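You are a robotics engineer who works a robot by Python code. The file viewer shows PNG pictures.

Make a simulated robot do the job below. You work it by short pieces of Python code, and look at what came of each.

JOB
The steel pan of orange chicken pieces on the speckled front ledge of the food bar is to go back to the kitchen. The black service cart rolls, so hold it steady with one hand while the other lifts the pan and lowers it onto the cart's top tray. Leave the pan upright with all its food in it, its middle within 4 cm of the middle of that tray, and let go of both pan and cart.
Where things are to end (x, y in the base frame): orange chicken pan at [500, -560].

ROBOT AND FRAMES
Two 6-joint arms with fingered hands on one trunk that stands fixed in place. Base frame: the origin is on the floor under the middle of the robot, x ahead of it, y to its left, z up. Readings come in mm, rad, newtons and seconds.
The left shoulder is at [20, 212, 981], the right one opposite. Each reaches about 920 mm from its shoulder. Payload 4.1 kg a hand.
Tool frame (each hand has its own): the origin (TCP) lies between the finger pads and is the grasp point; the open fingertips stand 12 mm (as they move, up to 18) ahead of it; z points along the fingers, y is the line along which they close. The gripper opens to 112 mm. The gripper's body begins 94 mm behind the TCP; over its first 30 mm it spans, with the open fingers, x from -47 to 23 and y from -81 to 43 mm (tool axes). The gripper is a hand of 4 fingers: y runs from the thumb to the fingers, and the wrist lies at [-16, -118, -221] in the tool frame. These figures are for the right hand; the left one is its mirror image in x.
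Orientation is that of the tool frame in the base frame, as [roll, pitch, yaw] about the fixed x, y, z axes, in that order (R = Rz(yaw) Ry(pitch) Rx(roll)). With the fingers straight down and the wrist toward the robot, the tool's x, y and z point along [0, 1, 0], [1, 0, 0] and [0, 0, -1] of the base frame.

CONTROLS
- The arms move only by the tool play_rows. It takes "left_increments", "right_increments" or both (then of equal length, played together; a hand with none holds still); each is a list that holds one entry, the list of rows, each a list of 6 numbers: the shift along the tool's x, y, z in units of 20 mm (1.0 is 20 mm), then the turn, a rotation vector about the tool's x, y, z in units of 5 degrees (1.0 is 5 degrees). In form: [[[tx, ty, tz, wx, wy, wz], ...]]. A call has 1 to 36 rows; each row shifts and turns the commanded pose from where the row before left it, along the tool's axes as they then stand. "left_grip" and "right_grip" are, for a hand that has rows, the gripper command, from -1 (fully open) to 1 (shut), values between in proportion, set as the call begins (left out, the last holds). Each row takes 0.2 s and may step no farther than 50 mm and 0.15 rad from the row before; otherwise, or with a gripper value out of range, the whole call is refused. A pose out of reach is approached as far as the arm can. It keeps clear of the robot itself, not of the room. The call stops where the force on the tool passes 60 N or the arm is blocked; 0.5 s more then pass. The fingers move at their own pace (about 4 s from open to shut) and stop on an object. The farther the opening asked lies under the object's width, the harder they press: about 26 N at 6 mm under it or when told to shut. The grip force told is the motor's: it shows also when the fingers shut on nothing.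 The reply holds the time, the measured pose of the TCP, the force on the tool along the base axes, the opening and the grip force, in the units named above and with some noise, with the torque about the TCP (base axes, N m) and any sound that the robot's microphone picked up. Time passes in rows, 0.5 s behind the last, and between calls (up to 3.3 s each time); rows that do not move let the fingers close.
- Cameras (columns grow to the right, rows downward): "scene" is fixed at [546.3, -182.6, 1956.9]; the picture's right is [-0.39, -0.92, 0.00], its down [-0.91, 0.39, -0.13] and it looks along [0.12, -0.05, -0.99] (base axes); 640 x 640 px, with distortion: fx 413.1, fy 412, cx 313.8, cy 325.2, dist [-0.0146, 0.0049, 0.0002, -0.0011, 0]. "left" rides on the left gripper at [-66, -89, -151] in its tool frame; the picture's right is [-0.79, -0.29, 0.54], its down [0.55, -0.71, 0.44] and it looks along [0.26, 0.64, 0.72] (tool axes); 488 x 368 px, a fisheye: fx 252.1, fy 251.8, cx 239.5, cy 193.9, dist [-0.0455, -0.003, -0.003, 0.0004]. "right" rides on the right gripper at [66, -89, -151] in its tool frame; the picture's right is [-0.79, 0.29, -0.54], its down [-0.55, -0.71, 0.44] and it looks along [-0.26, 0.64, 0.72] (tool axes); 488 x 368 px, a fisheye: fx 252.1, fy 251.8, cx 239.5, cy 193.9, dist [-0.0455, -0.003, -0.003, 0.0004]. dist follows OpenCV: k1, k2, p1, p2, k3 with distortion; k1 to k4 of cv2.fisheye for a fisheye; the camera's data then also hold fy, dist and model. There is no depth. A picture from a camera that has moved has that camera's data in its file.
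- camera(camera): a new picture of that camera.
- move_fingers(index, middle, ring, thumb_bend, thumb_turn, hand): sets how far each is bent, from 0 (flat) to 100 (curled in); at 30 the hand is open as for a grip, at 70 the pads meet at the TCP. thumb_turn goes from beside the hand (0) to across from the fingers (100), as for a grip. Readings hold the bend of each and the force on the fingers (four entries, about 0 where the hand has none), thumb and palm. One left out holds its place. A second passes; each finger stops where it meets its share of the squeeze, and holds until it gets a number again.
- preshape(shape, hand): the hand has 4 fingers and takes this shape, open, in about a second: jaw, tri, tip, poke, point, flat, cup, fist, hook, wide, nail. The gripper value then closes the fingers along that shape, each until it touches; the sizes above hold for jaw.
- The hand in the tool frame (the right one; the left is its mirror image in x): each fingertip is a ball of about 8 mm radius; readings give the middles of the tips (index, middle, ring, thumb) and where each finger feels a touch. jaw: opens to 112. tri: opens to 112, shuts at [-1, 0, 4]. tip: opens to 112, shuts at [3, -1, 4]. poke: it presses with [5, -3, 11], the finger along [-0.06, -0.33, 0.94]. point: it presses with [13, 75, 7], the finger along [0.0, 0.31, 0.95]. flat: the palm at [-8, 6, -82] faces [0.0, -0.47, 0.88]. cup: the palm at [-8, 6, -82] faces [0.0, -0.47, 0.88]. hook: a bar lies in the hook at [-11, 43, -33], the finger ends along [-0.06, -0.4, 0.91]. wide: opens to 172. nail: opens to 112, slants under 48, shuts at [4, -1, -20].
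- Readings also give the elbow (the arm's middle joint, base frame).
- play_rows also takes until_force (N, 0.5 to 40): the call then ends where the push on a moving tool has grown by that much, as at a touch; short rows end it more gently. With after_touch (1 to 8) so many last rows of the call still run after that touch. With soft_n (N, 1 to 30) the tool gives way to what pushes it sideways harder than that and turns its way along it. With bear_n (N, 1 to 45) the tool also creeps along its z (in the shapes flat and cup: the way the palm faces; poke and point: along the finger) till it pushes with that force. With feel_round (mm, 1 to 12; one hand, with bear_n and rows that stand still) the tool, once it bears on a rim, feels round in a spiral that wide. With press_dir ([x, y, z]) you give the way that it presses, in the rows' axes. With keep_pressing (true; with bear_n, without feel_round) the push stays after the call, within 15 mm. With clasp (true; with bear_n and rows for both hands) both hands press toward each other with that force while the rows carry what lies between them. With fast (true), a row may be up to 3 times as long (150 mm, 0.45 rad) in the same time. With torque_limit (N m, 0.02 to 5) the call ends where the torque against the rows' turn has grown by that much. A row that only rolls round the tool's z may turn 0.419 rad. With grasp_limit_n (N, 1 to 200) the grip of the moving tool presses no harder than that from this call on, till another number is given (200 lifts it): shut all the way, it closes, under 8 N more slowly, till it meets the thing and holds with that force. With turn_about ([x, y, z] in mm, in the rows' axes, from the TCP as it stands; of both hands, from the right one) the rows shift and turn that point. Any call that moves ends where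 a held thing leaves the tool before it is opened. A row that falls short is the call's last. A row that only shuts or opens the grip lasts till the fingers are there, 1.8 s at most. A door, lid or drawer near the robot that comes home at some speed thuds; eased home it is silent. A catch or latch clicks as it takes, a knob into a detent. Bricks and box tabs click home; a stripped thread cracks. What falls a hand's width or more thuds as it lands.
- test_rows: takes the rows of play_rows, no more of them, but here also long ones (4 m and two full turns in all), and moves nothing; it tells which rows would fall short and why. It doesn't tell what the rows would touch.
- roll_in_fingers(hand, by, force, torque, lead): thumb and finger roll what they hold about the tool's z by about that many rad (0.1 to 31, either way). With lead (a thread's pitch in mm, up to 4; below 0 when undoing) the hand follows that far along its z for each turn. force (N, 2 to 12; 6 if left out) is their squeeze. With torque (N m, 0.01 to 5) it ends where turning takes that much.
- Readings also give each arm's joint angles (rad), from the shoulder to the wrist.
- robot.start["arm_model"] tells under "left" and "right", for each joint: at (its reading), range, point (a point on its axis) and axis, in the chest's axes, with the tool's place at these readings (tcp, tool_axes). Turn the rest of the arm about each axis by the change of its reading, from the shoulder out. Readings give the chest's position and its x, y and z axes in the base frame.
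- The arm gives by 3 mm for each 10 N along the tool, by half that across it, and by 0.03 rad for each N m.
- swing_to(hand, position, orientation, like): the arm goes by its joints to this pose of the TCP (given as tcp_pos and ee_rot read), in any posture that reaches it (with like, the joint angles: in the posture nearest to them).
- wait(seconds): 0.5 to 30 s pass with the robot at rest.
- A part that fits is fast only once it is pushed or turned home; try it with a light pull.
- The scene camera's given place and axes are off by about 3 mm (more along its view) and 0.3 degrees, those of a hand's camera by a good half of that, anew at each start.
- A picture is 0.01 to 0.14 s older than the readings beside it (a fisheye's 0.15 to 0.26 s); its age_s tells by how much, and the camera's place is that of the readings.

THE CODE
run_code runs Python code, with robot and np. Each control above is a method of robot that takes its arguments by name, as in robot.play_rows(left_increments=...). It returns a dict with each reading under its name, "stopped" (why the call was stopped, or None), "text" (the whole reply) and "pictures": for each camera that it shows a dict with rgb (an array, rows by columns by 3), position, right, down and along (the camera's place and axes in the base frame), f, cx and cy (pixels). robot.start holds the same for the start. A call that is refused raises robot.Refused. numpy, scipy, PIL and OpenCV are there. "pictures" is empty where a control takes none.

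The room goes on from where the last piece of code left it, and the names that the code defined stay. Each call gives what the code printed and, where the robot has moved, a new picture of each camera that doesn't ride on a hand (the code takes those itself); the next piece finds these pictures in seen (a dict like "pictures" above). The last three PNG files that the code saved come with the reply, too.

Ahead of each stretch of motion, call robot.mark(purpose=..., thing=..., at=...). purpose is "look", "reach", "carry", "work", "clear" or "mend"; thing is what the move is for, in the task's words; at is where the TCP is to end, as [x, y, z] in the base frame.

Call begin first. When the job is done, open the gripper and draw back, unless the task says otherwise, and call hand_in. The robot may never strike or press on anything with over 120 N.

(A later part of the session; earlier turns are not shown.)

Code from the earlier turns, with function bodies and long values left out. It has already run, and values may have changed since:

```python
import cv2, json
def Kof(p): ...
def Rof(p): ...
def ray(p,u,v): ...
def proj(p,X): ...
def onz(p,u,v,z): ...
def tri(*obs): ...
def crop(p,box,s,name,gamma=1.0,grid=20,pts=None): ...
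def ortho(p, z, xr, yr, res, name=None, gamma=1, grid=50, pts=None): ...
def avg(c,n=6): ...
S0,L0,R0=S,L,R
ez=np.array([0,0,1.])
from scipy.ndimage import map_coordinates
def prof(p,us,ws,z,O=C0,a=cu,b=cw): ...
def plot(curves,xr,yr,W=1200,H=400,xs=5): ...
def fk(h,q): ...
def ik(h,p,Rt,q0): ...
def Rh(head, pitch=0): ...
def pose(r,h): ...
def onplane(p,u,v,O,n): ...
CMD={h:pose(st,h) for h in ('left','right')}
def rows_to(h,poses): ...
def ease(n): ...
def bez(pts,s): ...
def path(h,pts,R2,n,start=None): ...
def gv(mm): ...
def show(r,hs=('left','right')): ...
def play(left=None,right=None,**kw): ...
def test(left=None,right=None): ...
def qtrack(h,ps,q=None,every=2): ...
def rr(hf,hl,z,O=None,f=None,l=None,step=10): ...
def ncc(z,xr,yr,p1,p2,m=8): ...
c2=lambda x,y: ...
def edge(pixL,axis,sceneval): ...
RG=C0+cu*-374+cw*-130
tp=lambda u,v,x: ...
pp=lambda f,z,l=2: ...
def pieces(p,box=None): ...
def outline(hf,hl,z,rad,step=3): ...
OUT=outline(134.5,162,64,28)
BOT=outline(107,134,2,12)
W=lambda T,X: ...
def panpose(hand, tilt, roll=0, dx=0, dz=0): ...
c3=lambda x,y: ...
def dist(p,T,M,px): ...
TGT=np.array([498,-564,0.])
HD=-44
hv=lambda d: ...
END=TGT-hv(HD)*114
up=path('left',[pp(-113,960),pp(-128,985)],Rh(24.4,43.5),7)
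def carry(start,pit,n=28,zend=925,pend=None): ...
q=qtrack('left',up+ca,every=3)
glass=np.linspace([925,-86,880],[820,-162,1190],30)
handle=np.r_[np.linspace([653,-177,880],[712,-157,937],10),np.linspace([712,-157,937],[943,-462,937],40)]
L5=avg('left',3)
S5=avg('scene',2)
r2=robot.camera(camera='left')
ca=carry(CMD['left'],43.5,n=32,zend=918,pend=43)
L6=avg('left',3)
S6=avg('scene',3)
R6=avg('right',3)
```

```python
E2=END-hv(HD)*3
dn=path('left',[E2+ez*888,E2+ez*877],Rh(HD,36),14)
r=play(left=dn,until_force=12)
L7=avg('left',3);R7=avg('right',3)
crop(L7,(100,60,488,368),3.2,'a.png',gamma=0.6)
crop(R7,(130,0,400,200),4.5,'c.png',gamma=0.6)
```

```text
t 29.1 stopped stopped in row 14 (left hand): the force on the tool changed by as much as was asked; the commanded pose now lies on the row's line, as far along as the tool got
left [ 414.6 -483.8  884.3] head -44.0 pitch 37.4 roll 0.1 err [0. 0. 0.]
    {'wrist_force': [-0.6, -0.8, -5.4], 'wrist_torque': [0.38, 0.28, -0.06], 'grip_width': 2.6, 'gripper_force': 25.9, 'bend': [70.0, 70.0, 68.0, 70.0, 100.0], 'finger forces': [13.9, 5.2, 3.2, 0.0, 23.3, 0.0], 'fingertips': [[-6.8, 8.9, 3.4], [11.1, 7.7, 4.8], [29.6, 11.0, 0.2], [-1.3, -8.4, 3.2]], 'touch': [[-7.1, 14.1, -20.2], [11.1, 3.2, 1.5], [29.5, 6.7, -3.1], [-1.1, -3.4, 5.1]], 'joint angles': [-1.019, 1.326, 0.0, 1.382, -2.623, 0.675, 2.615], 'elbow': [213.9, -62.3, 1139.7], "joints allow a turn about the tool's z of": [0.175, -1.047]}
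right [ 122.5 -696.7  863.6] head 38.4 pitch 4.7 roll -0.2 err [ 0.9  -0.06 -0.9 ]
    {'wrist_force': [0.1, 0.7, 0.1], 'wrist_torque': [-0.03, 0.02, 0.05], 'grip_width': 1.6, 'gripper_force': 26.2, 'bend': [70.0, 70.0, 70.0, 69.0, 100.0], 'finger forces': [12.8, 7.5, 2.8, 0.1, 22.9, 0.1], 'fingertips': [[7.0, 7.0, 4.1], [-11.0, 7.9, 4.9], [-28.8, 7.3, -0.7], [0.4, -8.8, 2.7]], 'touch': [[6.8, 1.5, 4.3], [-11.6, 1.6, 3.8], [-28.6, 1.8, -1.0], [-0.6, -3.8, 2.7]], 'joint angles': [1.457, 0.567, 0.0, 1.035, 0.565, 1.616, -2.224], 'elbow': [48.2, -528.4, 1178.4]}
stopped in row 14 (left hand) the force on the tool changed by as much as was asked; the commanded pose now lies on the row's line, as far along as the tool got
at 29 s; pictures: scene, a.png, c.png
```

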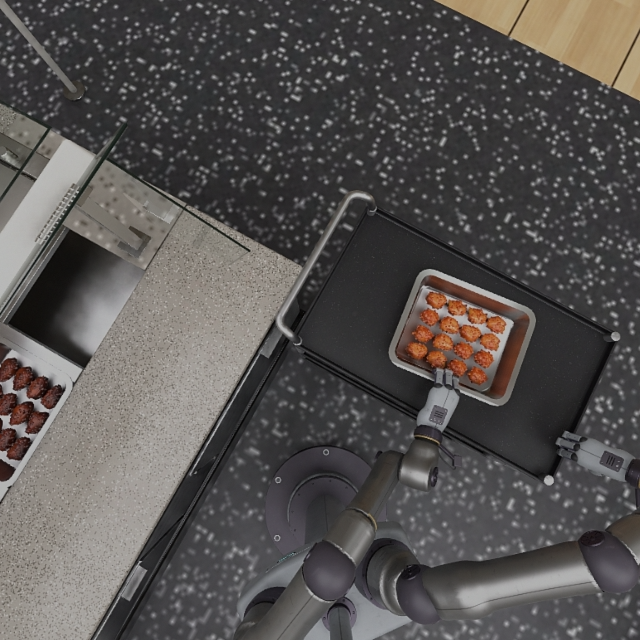

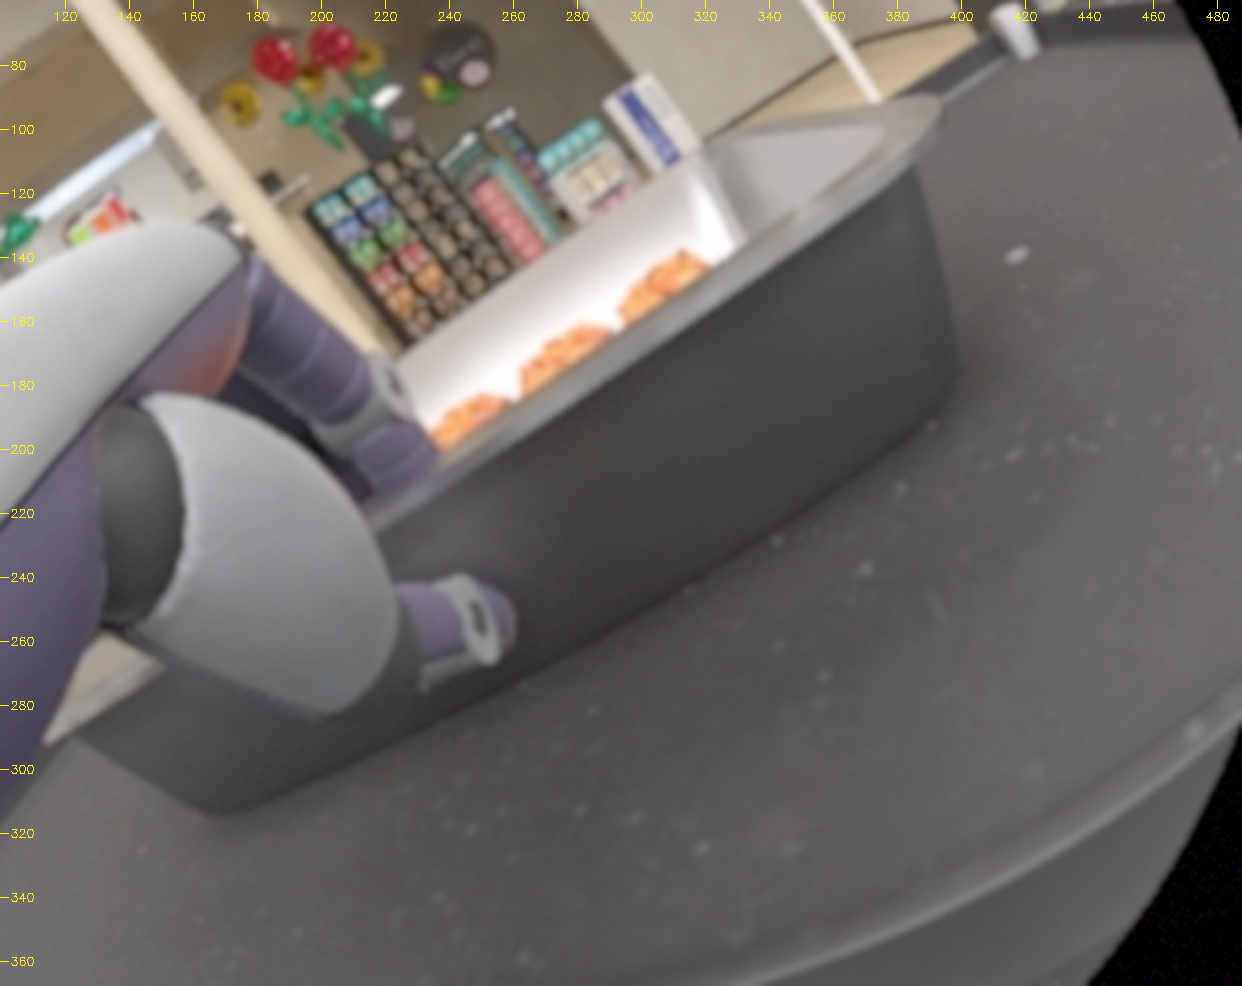

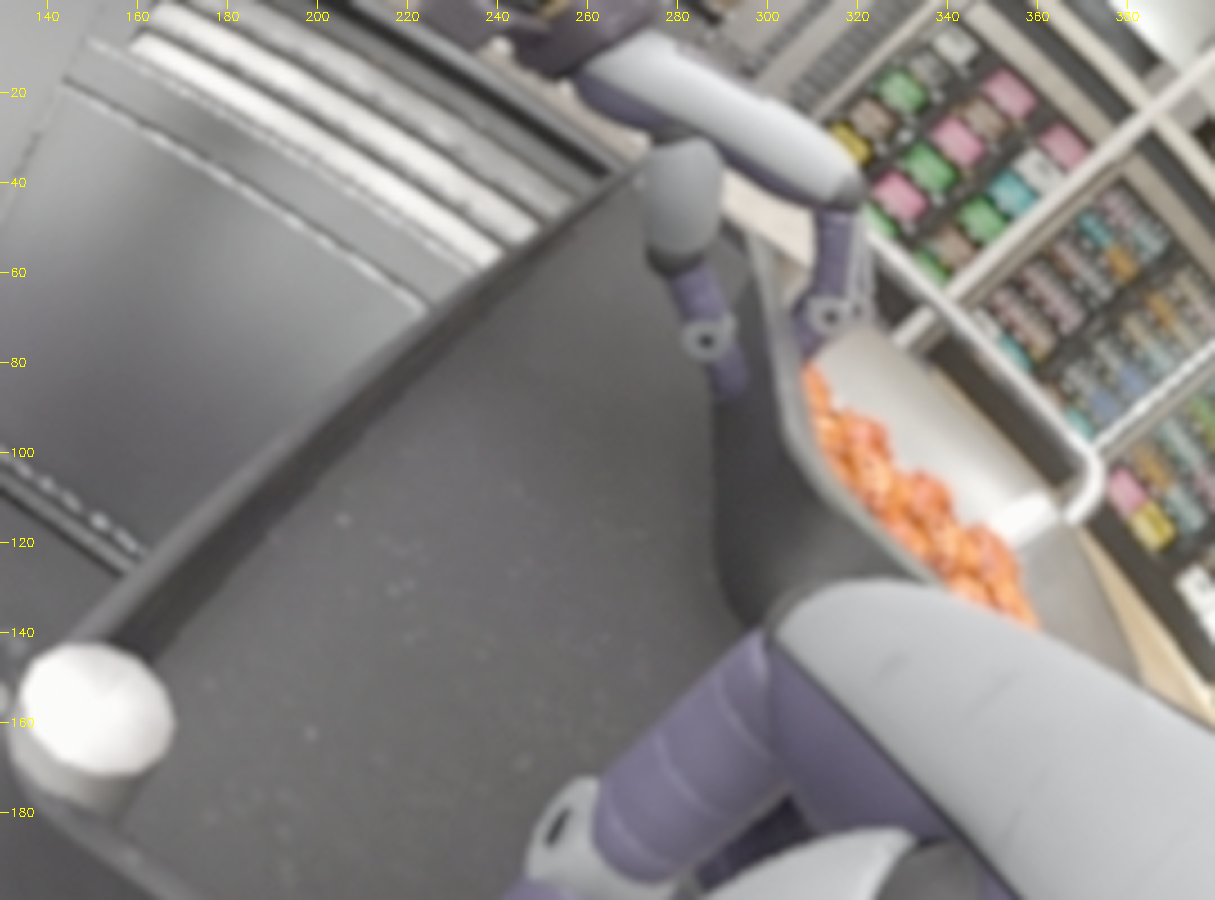

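```python
p0=CMD['left'][0].copy(); f_=hv(HD)
r=play(left=path('left',[p0-ez*2],Rh(HD,36.5),2))
print('-----')
p0=CMD['left'][0].copy()
robot.mark(purpose='clear',thing='steel pan of orange chicken',at=(p0-f_*22+ez*100).tolist())
r=play(left=[CMD['left']],left_grip=gv(30))
print('-----')
if r['left_grip_width']>25 and max(r['left_finger forces'])<2:
    r=play(left=path('left',[p0-f_*15+ez*28,p0-f_*19+ez*50,p0-f_*22+ez*100],Rh(HD,30),12),left_grip=gv(38),until_force=3)
S8=avg('scene',3);R8=avg('right',3)
crop(R8,(130,0,400,200),4.5,'c.png',gamma=0.6)
```

```text
t 29.8 stopped None
left [ 414.6 -483.3  884.2] head -44.4 pitch 36.3 roll 0.2 err [0.  0.5 1.9]
    {'wrist_force': [-2.0, -1.8, -5.0], 'wrist_torque': [0.31, 0.15, -0.09], 'grip_width': 2.6, 'gripper_force': 26.5, 'bend': [70.0, 70.0, 68.0, 70.0, 100.0], 'finger forces': [12.4, 6.1, 3.1, 0.0, 21.4, 0.1], 'fingertips': [[-6.8, 8.9, 3.4], [11.1, 7.7, 4.8], [29.6, 11.0, 0.2], [-1.4, -8.0, 3.5]], 'touch': [[-8.3, 13.7, -18.5], [11.0, 3.2, 1.9], [29.8, 5.8, -3.6], [-0.5, -2.3, 4.9]], 'joint angles': [-1.018, 1.321, 0.0, 1.377, -2.611, 0.646, 2.602], 'elbow': [216.2, -63.2, 1141.9], "joints allow a turn about the tool's z of": [0.175, -1.047]}
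right [ 122.5 -696.7  863.6] head 38.4 pitch 4.7 roll -0.2 err [ 0.9  -0.06 -0.9 ]
    {'wrist_force': [0.1, 0.7, 0.3], 'wrist_torque': [-0.03, -0.02, 0.11], 'grip_width': 1.6, 'gripper_force': 25.8, 'bend': [70.0, 70.0, 70.0, 69.0, 100.0], 'finger forces': [12.9, 7.6, 2.8, 0.0, 22.6, 0.0], 'fingertips': [[7.0, 7.0, 4.1], [-11.0, 7.9, 4.9], [-28.8, 7.3, -0.7], [0.4, -8.8, 2.7]], 'touch': [[6.7, 1.9, 4.5], [-11.0, 1.7, 3.6], [-29.6, 1.2, -1.1], [-0.1, -4.2, 2.7]], 'joint angles': [1.457, 0.567, 0.0, 1.035, 0.565, 1.616, -2.224], 'elbow': [48.2, -528.4, 1178.4]}
-----
t 32.3 stopped None
left [ 413.  -483.6  884.9] head -44.7 pitch 37.0 roll 0.2 err [-1.6  0.2  2.6]
    {'wrist_force': [-0.6, -0.4, 0.3], 'mean force': [-0.06, 0.28, -1.39], 'wrist_torque': [0.03, 0.03, 0.0], 'grip_width': 32.2, 'gripper_force': 0.0, 'bend': [59.0, 59.0, 59.0, 58.0, 100.0], 'finger forces': [0.0, 0.0, 0.0, 0.0, 0.1, 0.0], 'fingertips': [[-7.3, 22.4, 4.0], [11.1, 23.5, 5.1], [29.5, 24.6, 0.1], [0.3, -24.8, 3.1]], 'joint angles': [-1.016, 1.323, 0.0, 1.384, -2.635, 0.663, 2.618], 'elbow': [213.1, -64.2, 1141.3], "joints allow a turn about the tool's z of": [0.175, -1.047]}
right [ 122.5 -696.6  863.6] head 38.4 pitch 4.7 roll -0.2 err [ 0.9   0.04 -0.9 ]
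    {'wrist_force': [1.0, 0.7, -0.3], 'mean force': [0.58, 0.59, -0.02], 'wrist_torque': [0.0, 0.04, 0.07], 'grip_width': 1.4, 'gripper_force': 26.5, 'bend': [70.0, 70.0, 70.0, 69.0, 100.0], 'finger forces': [12.6, 8.6, 2.2, 0.0, 22.9, 0.1], 'fingertips': [[7.0, 7.0, 4.1], [-10.5, 7.4, 3.8], [-28.8, 7.3, -0.7], [0.4, -8.8, 2.7]], 'touch': [[7.6, 1.5, 3.5], [-10.7, 1.9, 3.7], [-29.6, 2.0, -0.7], [-0.2, -4.1, 2.9]], 'joint angles': [1.457, 0.567, 0.0, 1.035, 0.565, 1.616, -2.224], 'elbow': [48.2, -528.4, 1178.4]}
-----
t 37.6 stopped None
left [ 401.1 -469.5  982. ] head -44.1 pitch 28.9 roll -0.1 err [ 2.33 -0.98 -0.3 ]
    {'wrist_force': [0.6, 0.3, 0.1], 'wrist_torque': [-0.01, 0.02, -0.01], 'grip_width': 35.8, 'gripper_force': 0.1, 'bend': [57.0, 57.0, 56.0, 57.0, 100.0], 'finger forces': [0.0, 0.1, 0.1, 0.0, 0.0, 0.0], 'fingertips': [[-7.8, 26.3, 4.3], [10.9, 27.2, 5.5], [30.6, 27.6, 0.0], [0.2, -28.2, 4.2]], 'joint angles': [-1.094, 1.129, 0.0, 1.388, -2.112, 0.449, 2.152], 'elbow': [182.3, -39.8, 1203.5], "joints allow a turn about the tool's z of": [0.349, -0.873]}
right [ 122.5 -696.6  863.6] head 38.4 pitch 4.7 roll -0.2 err [ 0.9   0.04 -0.9 ]
    {'wrist_force': [1.4, 0.3, 0.5], 'wrist_torque': [-0.03, -0.01, 0.11], 'grip_width': 1.7, 'gripper_force': 26.4, 'bend': [70.0, 70.0, 70.0, 69.0, 100.0], 'finger forces': [12.4, 7.6, 2.8, 0.0, 22.2, 0.1], 'fingertips': [[7.0, 7.0, 4.1], [-10.5, 7.4, 3.8], [-28.8, 7.3, -0.7], [0.4, -8.8, 2.7]], 'touch': [[6.8, 2.0, 3.2], [-10.9, 2.5, 3.1], [-29.3, 1.7, -0.7], [-0.4, -3.3, 2.7]], 'joint angles': [1.457, 0.567, 0.0, 1.035, 0.565, 1.616, -2.224], 'elbow': [48.2, -528.4, 1178.4]}
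at 38 s; pictures: scene, c.png
```

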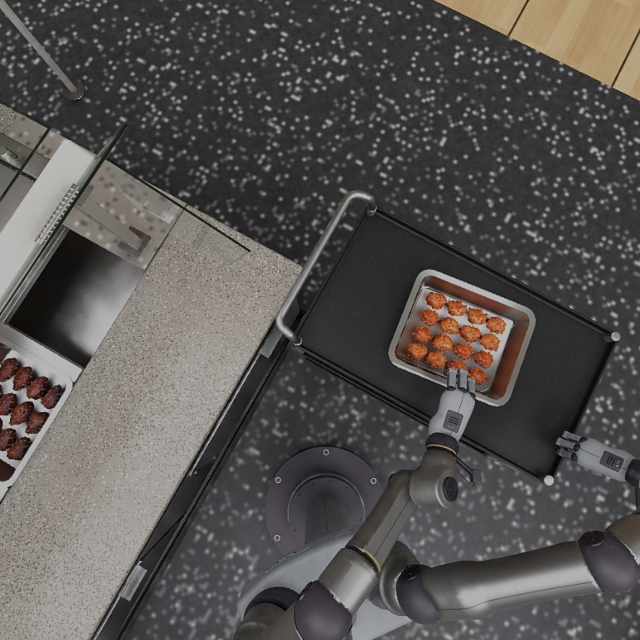

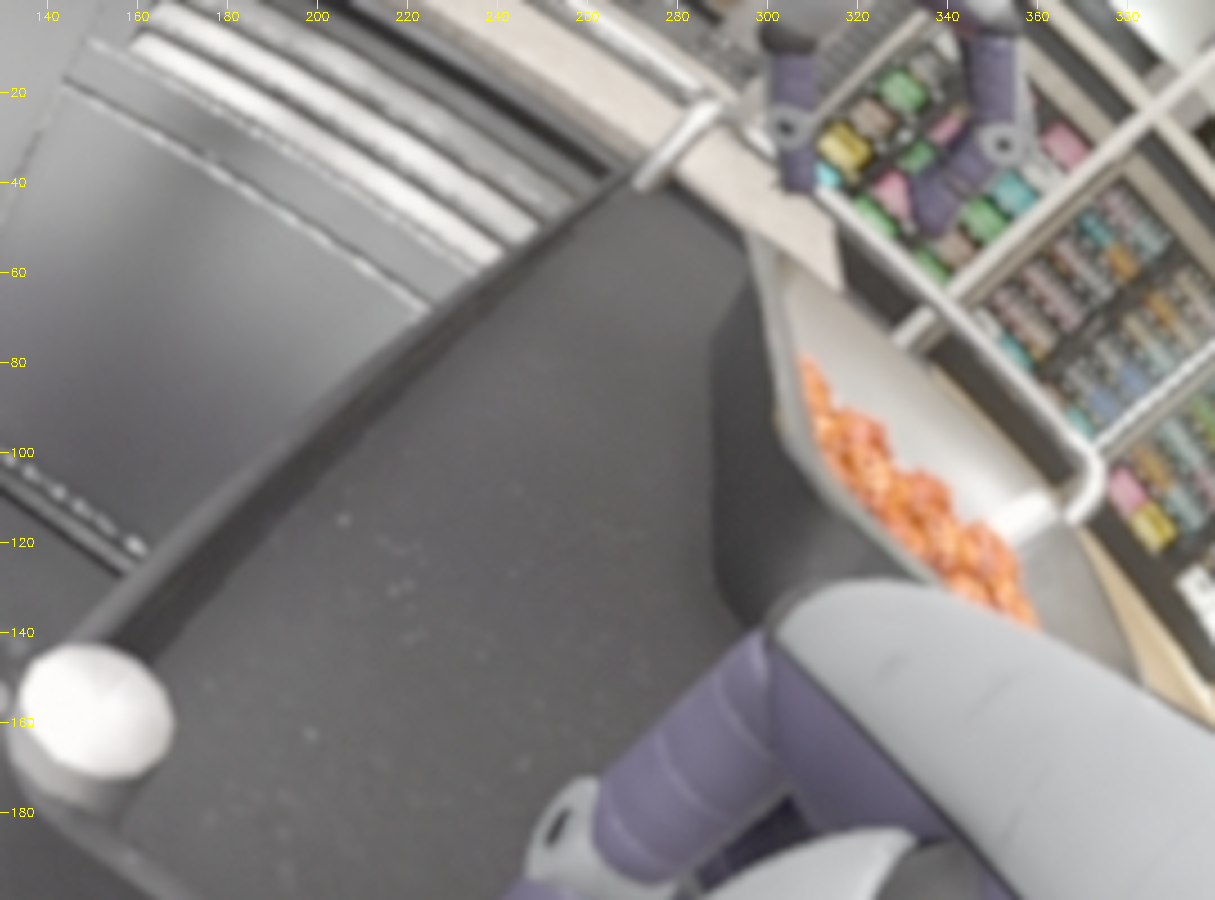

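```python
def fitpan(p,z=915):
    g=cv2.GaussianBlur(p['rgb'].astype(np.float32).mean(2),(0,0),0.8)
    A=outline(131,159,0,26); B=outline(138,166,0,32); best=None
    for x in np.arange(480,520,1.):
        for y in np.arange(-585,-545,1.):
            for hd in (-46,-45,-44,-43):
                T=(np.array([x,y,z]),np.c_[hv(hd),hv(hd+90),ez]); v=[]
                for M in (A[::4],B[::4]):
                    uv=proj(p,W(T,M)); v.append(map_coordinates(g,[uv[:,1],uv[:,0]],order=1).mean())
                if best is None or v[0]-v[1]>best[0]: best=(v[0]-v[1],x,y,hd)
    return best
b=fitpan(S8); cc=np.mean([onz(S8,*uv,882) for uv in [(297,341),(371.7,208.5),(615,335.8),(548.6,480)]],0)
off=np.hypot(b[1]-cc[0],b[2]-cc[1]); print(b,cc,off)
bL=path('left',[CMD['left'][0]+ez*80-f_*20,[390,-220,1130]],Rh(-32,15),14)
bR=path('right',[RG+ez*980,[150,-660,1060]],Rh(25,3),14)
qtrack('left',bL,every=4);qtrack('right',bR,every=4);test(bL,bR)
if off<25:
    robot.mark(purpose='clear',thing='black service cart',at=[150,-660,1060])
    r=play(right=[CMD['right']],right_grip=gv(30))
    if max(r['right_finger forces'])<2:
        r=play(bL,bR,left_grip=-1,right_grip=-1)
S9=avg('scene',3); b=fitpan(S9); print(b,len(pieces(S9)))
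crop(S9,(270,180,640,520),3.2,'b.png',gamma=0.7,pts=np.r_[W((np.array([b[1],b[2],915-64]),np.c_[hv(b[3]),hv(b[3]+90),ez]),OUT),[onz(S0,*uv,880) for uv in [(296,341),(371,208),(614,335),(548,479)]]])
```

```text
(np.float32(73.58491), np.float64(496.0), np.float64(-571.0), -45) [ 493.8 -568.   882. ] 3.7189014353674947
0 [ 398. -468.  985.] [-1.1   1.12  0.    1.41 -2.14  0.47  2.19] 0.0 [[180.0, -37.0, 1209.0], [257.0, -309.0, 1118.0]]
4 [ 392. -442. 1028.] [-1.15  1.02  0.    1.43 -1.74  0.49  1.86] 0.0 [[156.0, -22.0, 1239.0], [250.0, -297.0, 1176.0]]
8 [ 388. -338. 1089.] [-1.17  0.75  0.    1.61 -1.35  0.56  1.53] 0.0 [[131.0, 54.0, 1301.0], [248.0, -216.0, 1259.0]]
12 [ 390. -227. 1128.] [-1.13  0.5   0.    1.78 -1.13  0.62  1.3 ] 0.0 [[111.0, 139.0, 1336.0], [253.0, -121.0, 1311.0]]
13 [ 390. -220. 1130.] [-1.12  0.49  0.    1.79 -1.11  0.62  1.29] 0.0 [[110.0, 144.0, 1337.0], [253.0, -115.0, 1313.0]]
0 [ 122. -697.  868.] [ 1.46  0.56  0.    1.03  0.57  1.62 -2.22] 0.0 [[45.0, -528.0, 1179.0], [24.0, -794.0, 1078.0]]
4 [ 124. -694.  929.] [ 1.46  0.47  0.    1.    0.59  1.69 -2.1 ] 0.0 [[42.0, -507.0, 1209.0], [22.0, -783.0, 1140.0]]
8 [ 136. -678. 1010.] [ 1.43  0.33  0.    0.97  0.62  1.75 -1.91] 0.0 [[41.0, -472.0, 1248.0], [28.0, -756.0, 1224.0]]
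12 [ 149. -661. 1058.] [ 1.39  0.23  0.    0.98  0.62  1.76 -1.77] 0.0 [[42.0, -446.0, 1272.0], [39.0, -731.0, 1272.0]]
13 [ 150. -660. 1060.] [ 1.39  0.23  0.    0.98  0.62  1.75 -1.76] 0.0 [[42.0, -444.0, 1273.0], [39.0, -730.0, 1275.0]]
left_increments max step 36.183550611462806 0.03563722219168345
right_increments max step 21.659150228990356 0.02488641592312141
every row is in reach
left fingertips at the last pose, as now bent (base frame): [[412.0, -243.0, 1135.0], [423.0, -228.0, 1134.0], [432.0, -210.0, 1139.0], [371.0, -209.0, 1122.0]]
right fingertips at the last pose, as now bent (base frame): [[155.0, -650.0, 1056.0], [162.0, -667.0, 1056.0], [170.0, -683.0, 1062.0], [143.0, -663.0, 1057.0]]
t 39.1 stopped None
left [ 401.1 -469.5  982. ] head -44.1 pitch 28.9 roll -0.1 err [ 2.33 -0.98 -0.3 ]
    {'wrist_force': [-0.7, -0.3, -0.3], 'mean force': [0.35, 0.01, -0.1], 'wrist_torque': [0.01, -0.01, 0.01], 'grip_width': 35.8, 'gripper_force': 0.1, 'bend': [57.0, 57.0, 56.0, 57.0, 100.0], 'finger forces': [0.0, 0.0, 0.0, 0.0, 0.0, 0.1], 'fingertips': [[-7.8, 26.3, 4.3], [10.9, 27.2, 5.5], [30.6, 27.6, 0.0], [0.2, -28.2, 4.2]], 'joint angles': [-1.094, 1.129, 0.0, 1.388, -2.112, 0.449, 2.152], 'elbow': [182.3, -39.8, 1203.5]}
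right [ 122.3 -696.7  863.7] head 38.1 pitch 4.8 roll -0.1 err [ 0.7  -0.06 -0.8 ]
    {'wrist_force': [-0.1, -0.3, 0.5], 'mean force': [0.37, 0.46, 0.39], 'wrist_torque': [-0.03, -0.02, 0.03], 'grip_width': 29.3, 'gripper_force': 0.2, 'bend': [60.0, 60.0, 60.0, 60.0, 100.0], 'finger forces': [0.0, 0.0, 0.0, 0.0, 0.0, 0.0], 'fingertips': [[8.3, 22.0, 3.4], [-11.0, 22.0, 3.9], [-30.1, 23.4, 0.3], [-0.2, -23.7, 2.2]], 'joint angles': [1.459, 0.567, 0.0, 1.035, 0.567, 1.614, -2.224], 'elbow': [48.2, -528.4, 1178.4], "joints allow a turn about the tool's z of": [1.745, -1.047]}
t 42.3 stopped None
left [ 393.7 -221.3 1131.2] head -32.0 pitch 14.1 roll 0.1 err [ 3.7 -1.3  1.2]
    {'wrist_force': [-0.6, 0.2, 0.4], 'wrist_torque': [0.01, 0.01, 0.01], 'grip_width': 111.8, 'gripper_force': 0.1, 'bend': [30.0, 30.0, 30.0, 30.0, 97.0], 'finger forces': [0.0, 0.1, 0.1, 0.0, 0.1, 0.0], 'fingertips': [[-12.3, 63.6, 4.0], [11.2, 63.7, 3.6], [34.3, 63.8, -0.1], [0.0, -64.6, 1.7]], 'joint angles': [-1.121, 0.506, 0.0, 1.742, -1.054, 0.641, 1.225], 'elbow': [112.1, 138.1, 1332.3], "joints allow a turn about the tool's z of": [0.349, -1.571]}
right [ 152.  -660.3 1060.1] head 24.8 pitch 3.0 roll 0.0 err [ 2.  -0.3  0.1]
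    {'wrist_force': [0.4, -0.5, 0.3], 'wrist_torque': [-0.01, -0.01, 0.0], 'grip_width': 105.6, 'gripper_force': 0.0, 'bend': [31.0, 30.0, 30.0, 33.0, 97.0], 'finger forces': [0.0, 0.0, 0.0, 0.1, 0.1, 0.1], 'fingertips': [[11.9, 62.8, 3.8], [-11.7, 63.0, 3.9], [-33.9, 64.0, 0.9], [0.0, -64.9, 2.2]], 'joint angles': [1.386, 0.229, 0.0, 0.981, 0.621, 1.749, -1.761], 'elbow': [41.8, -442.9, 1273.6], "joints allow a turn about the tool's z of": [1.396, -0.349]}
(np.float32(81.98314), np.float64(496.0), np.float64(-571.0), -46) 16
at 45 s; pictures: scene, b.png
```

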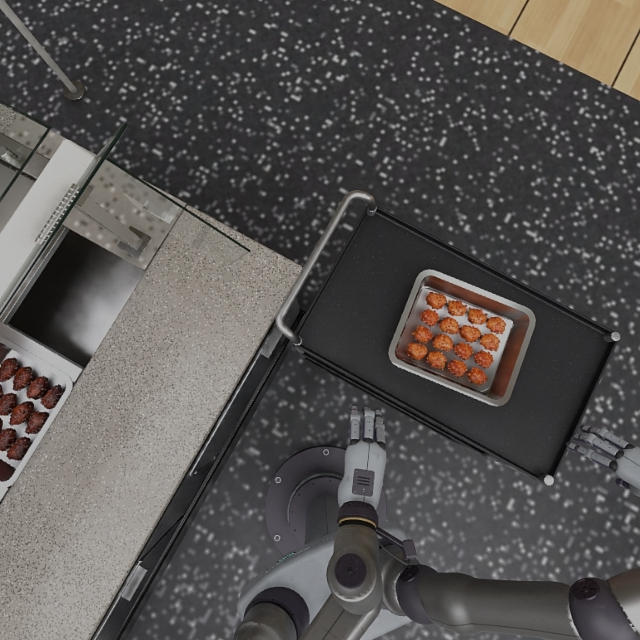

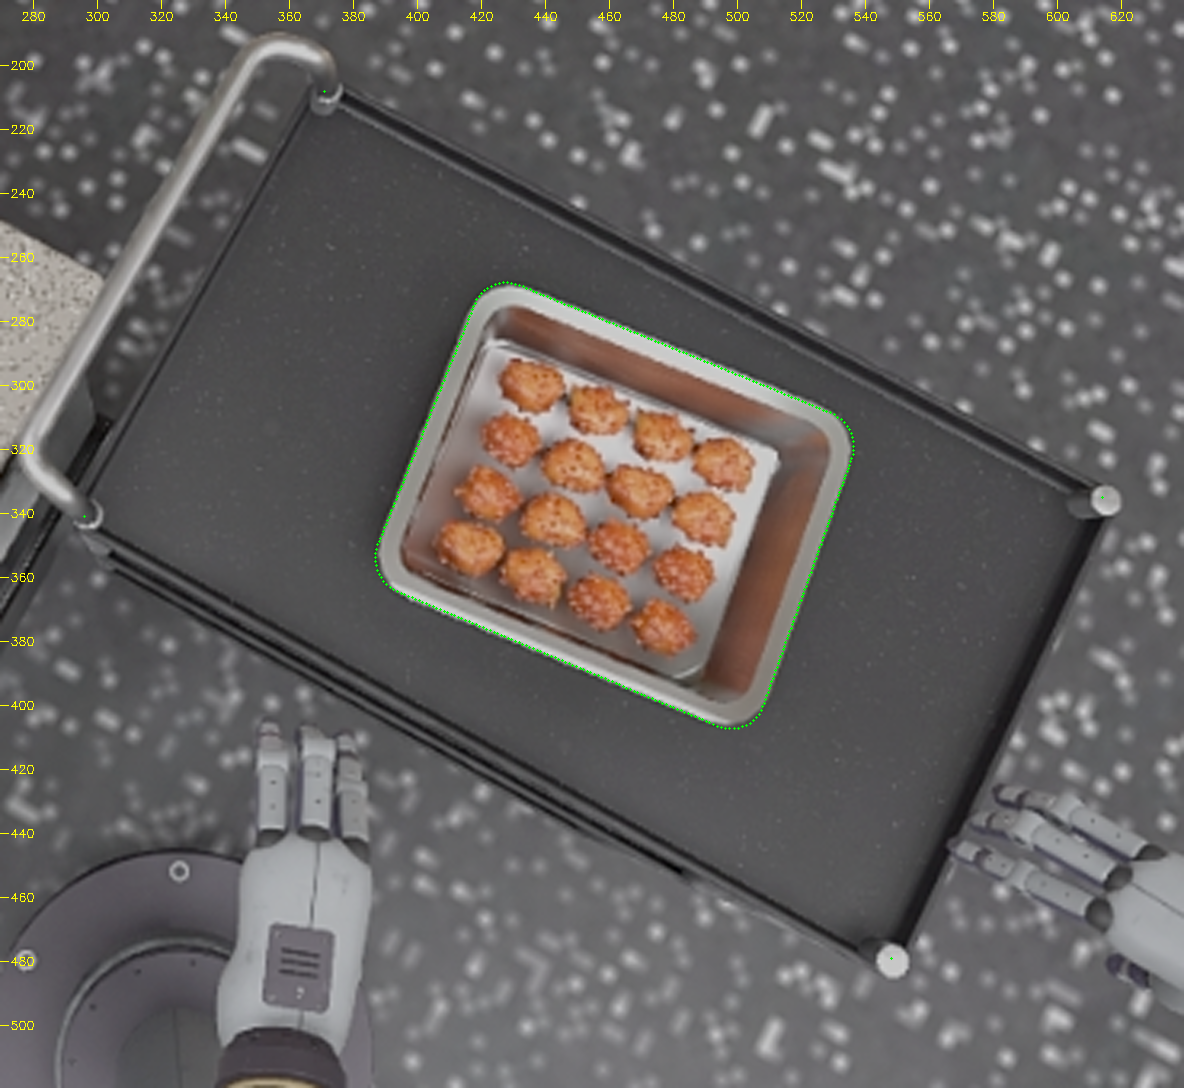

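Request:
hand_in()

```text
Handed in.
```

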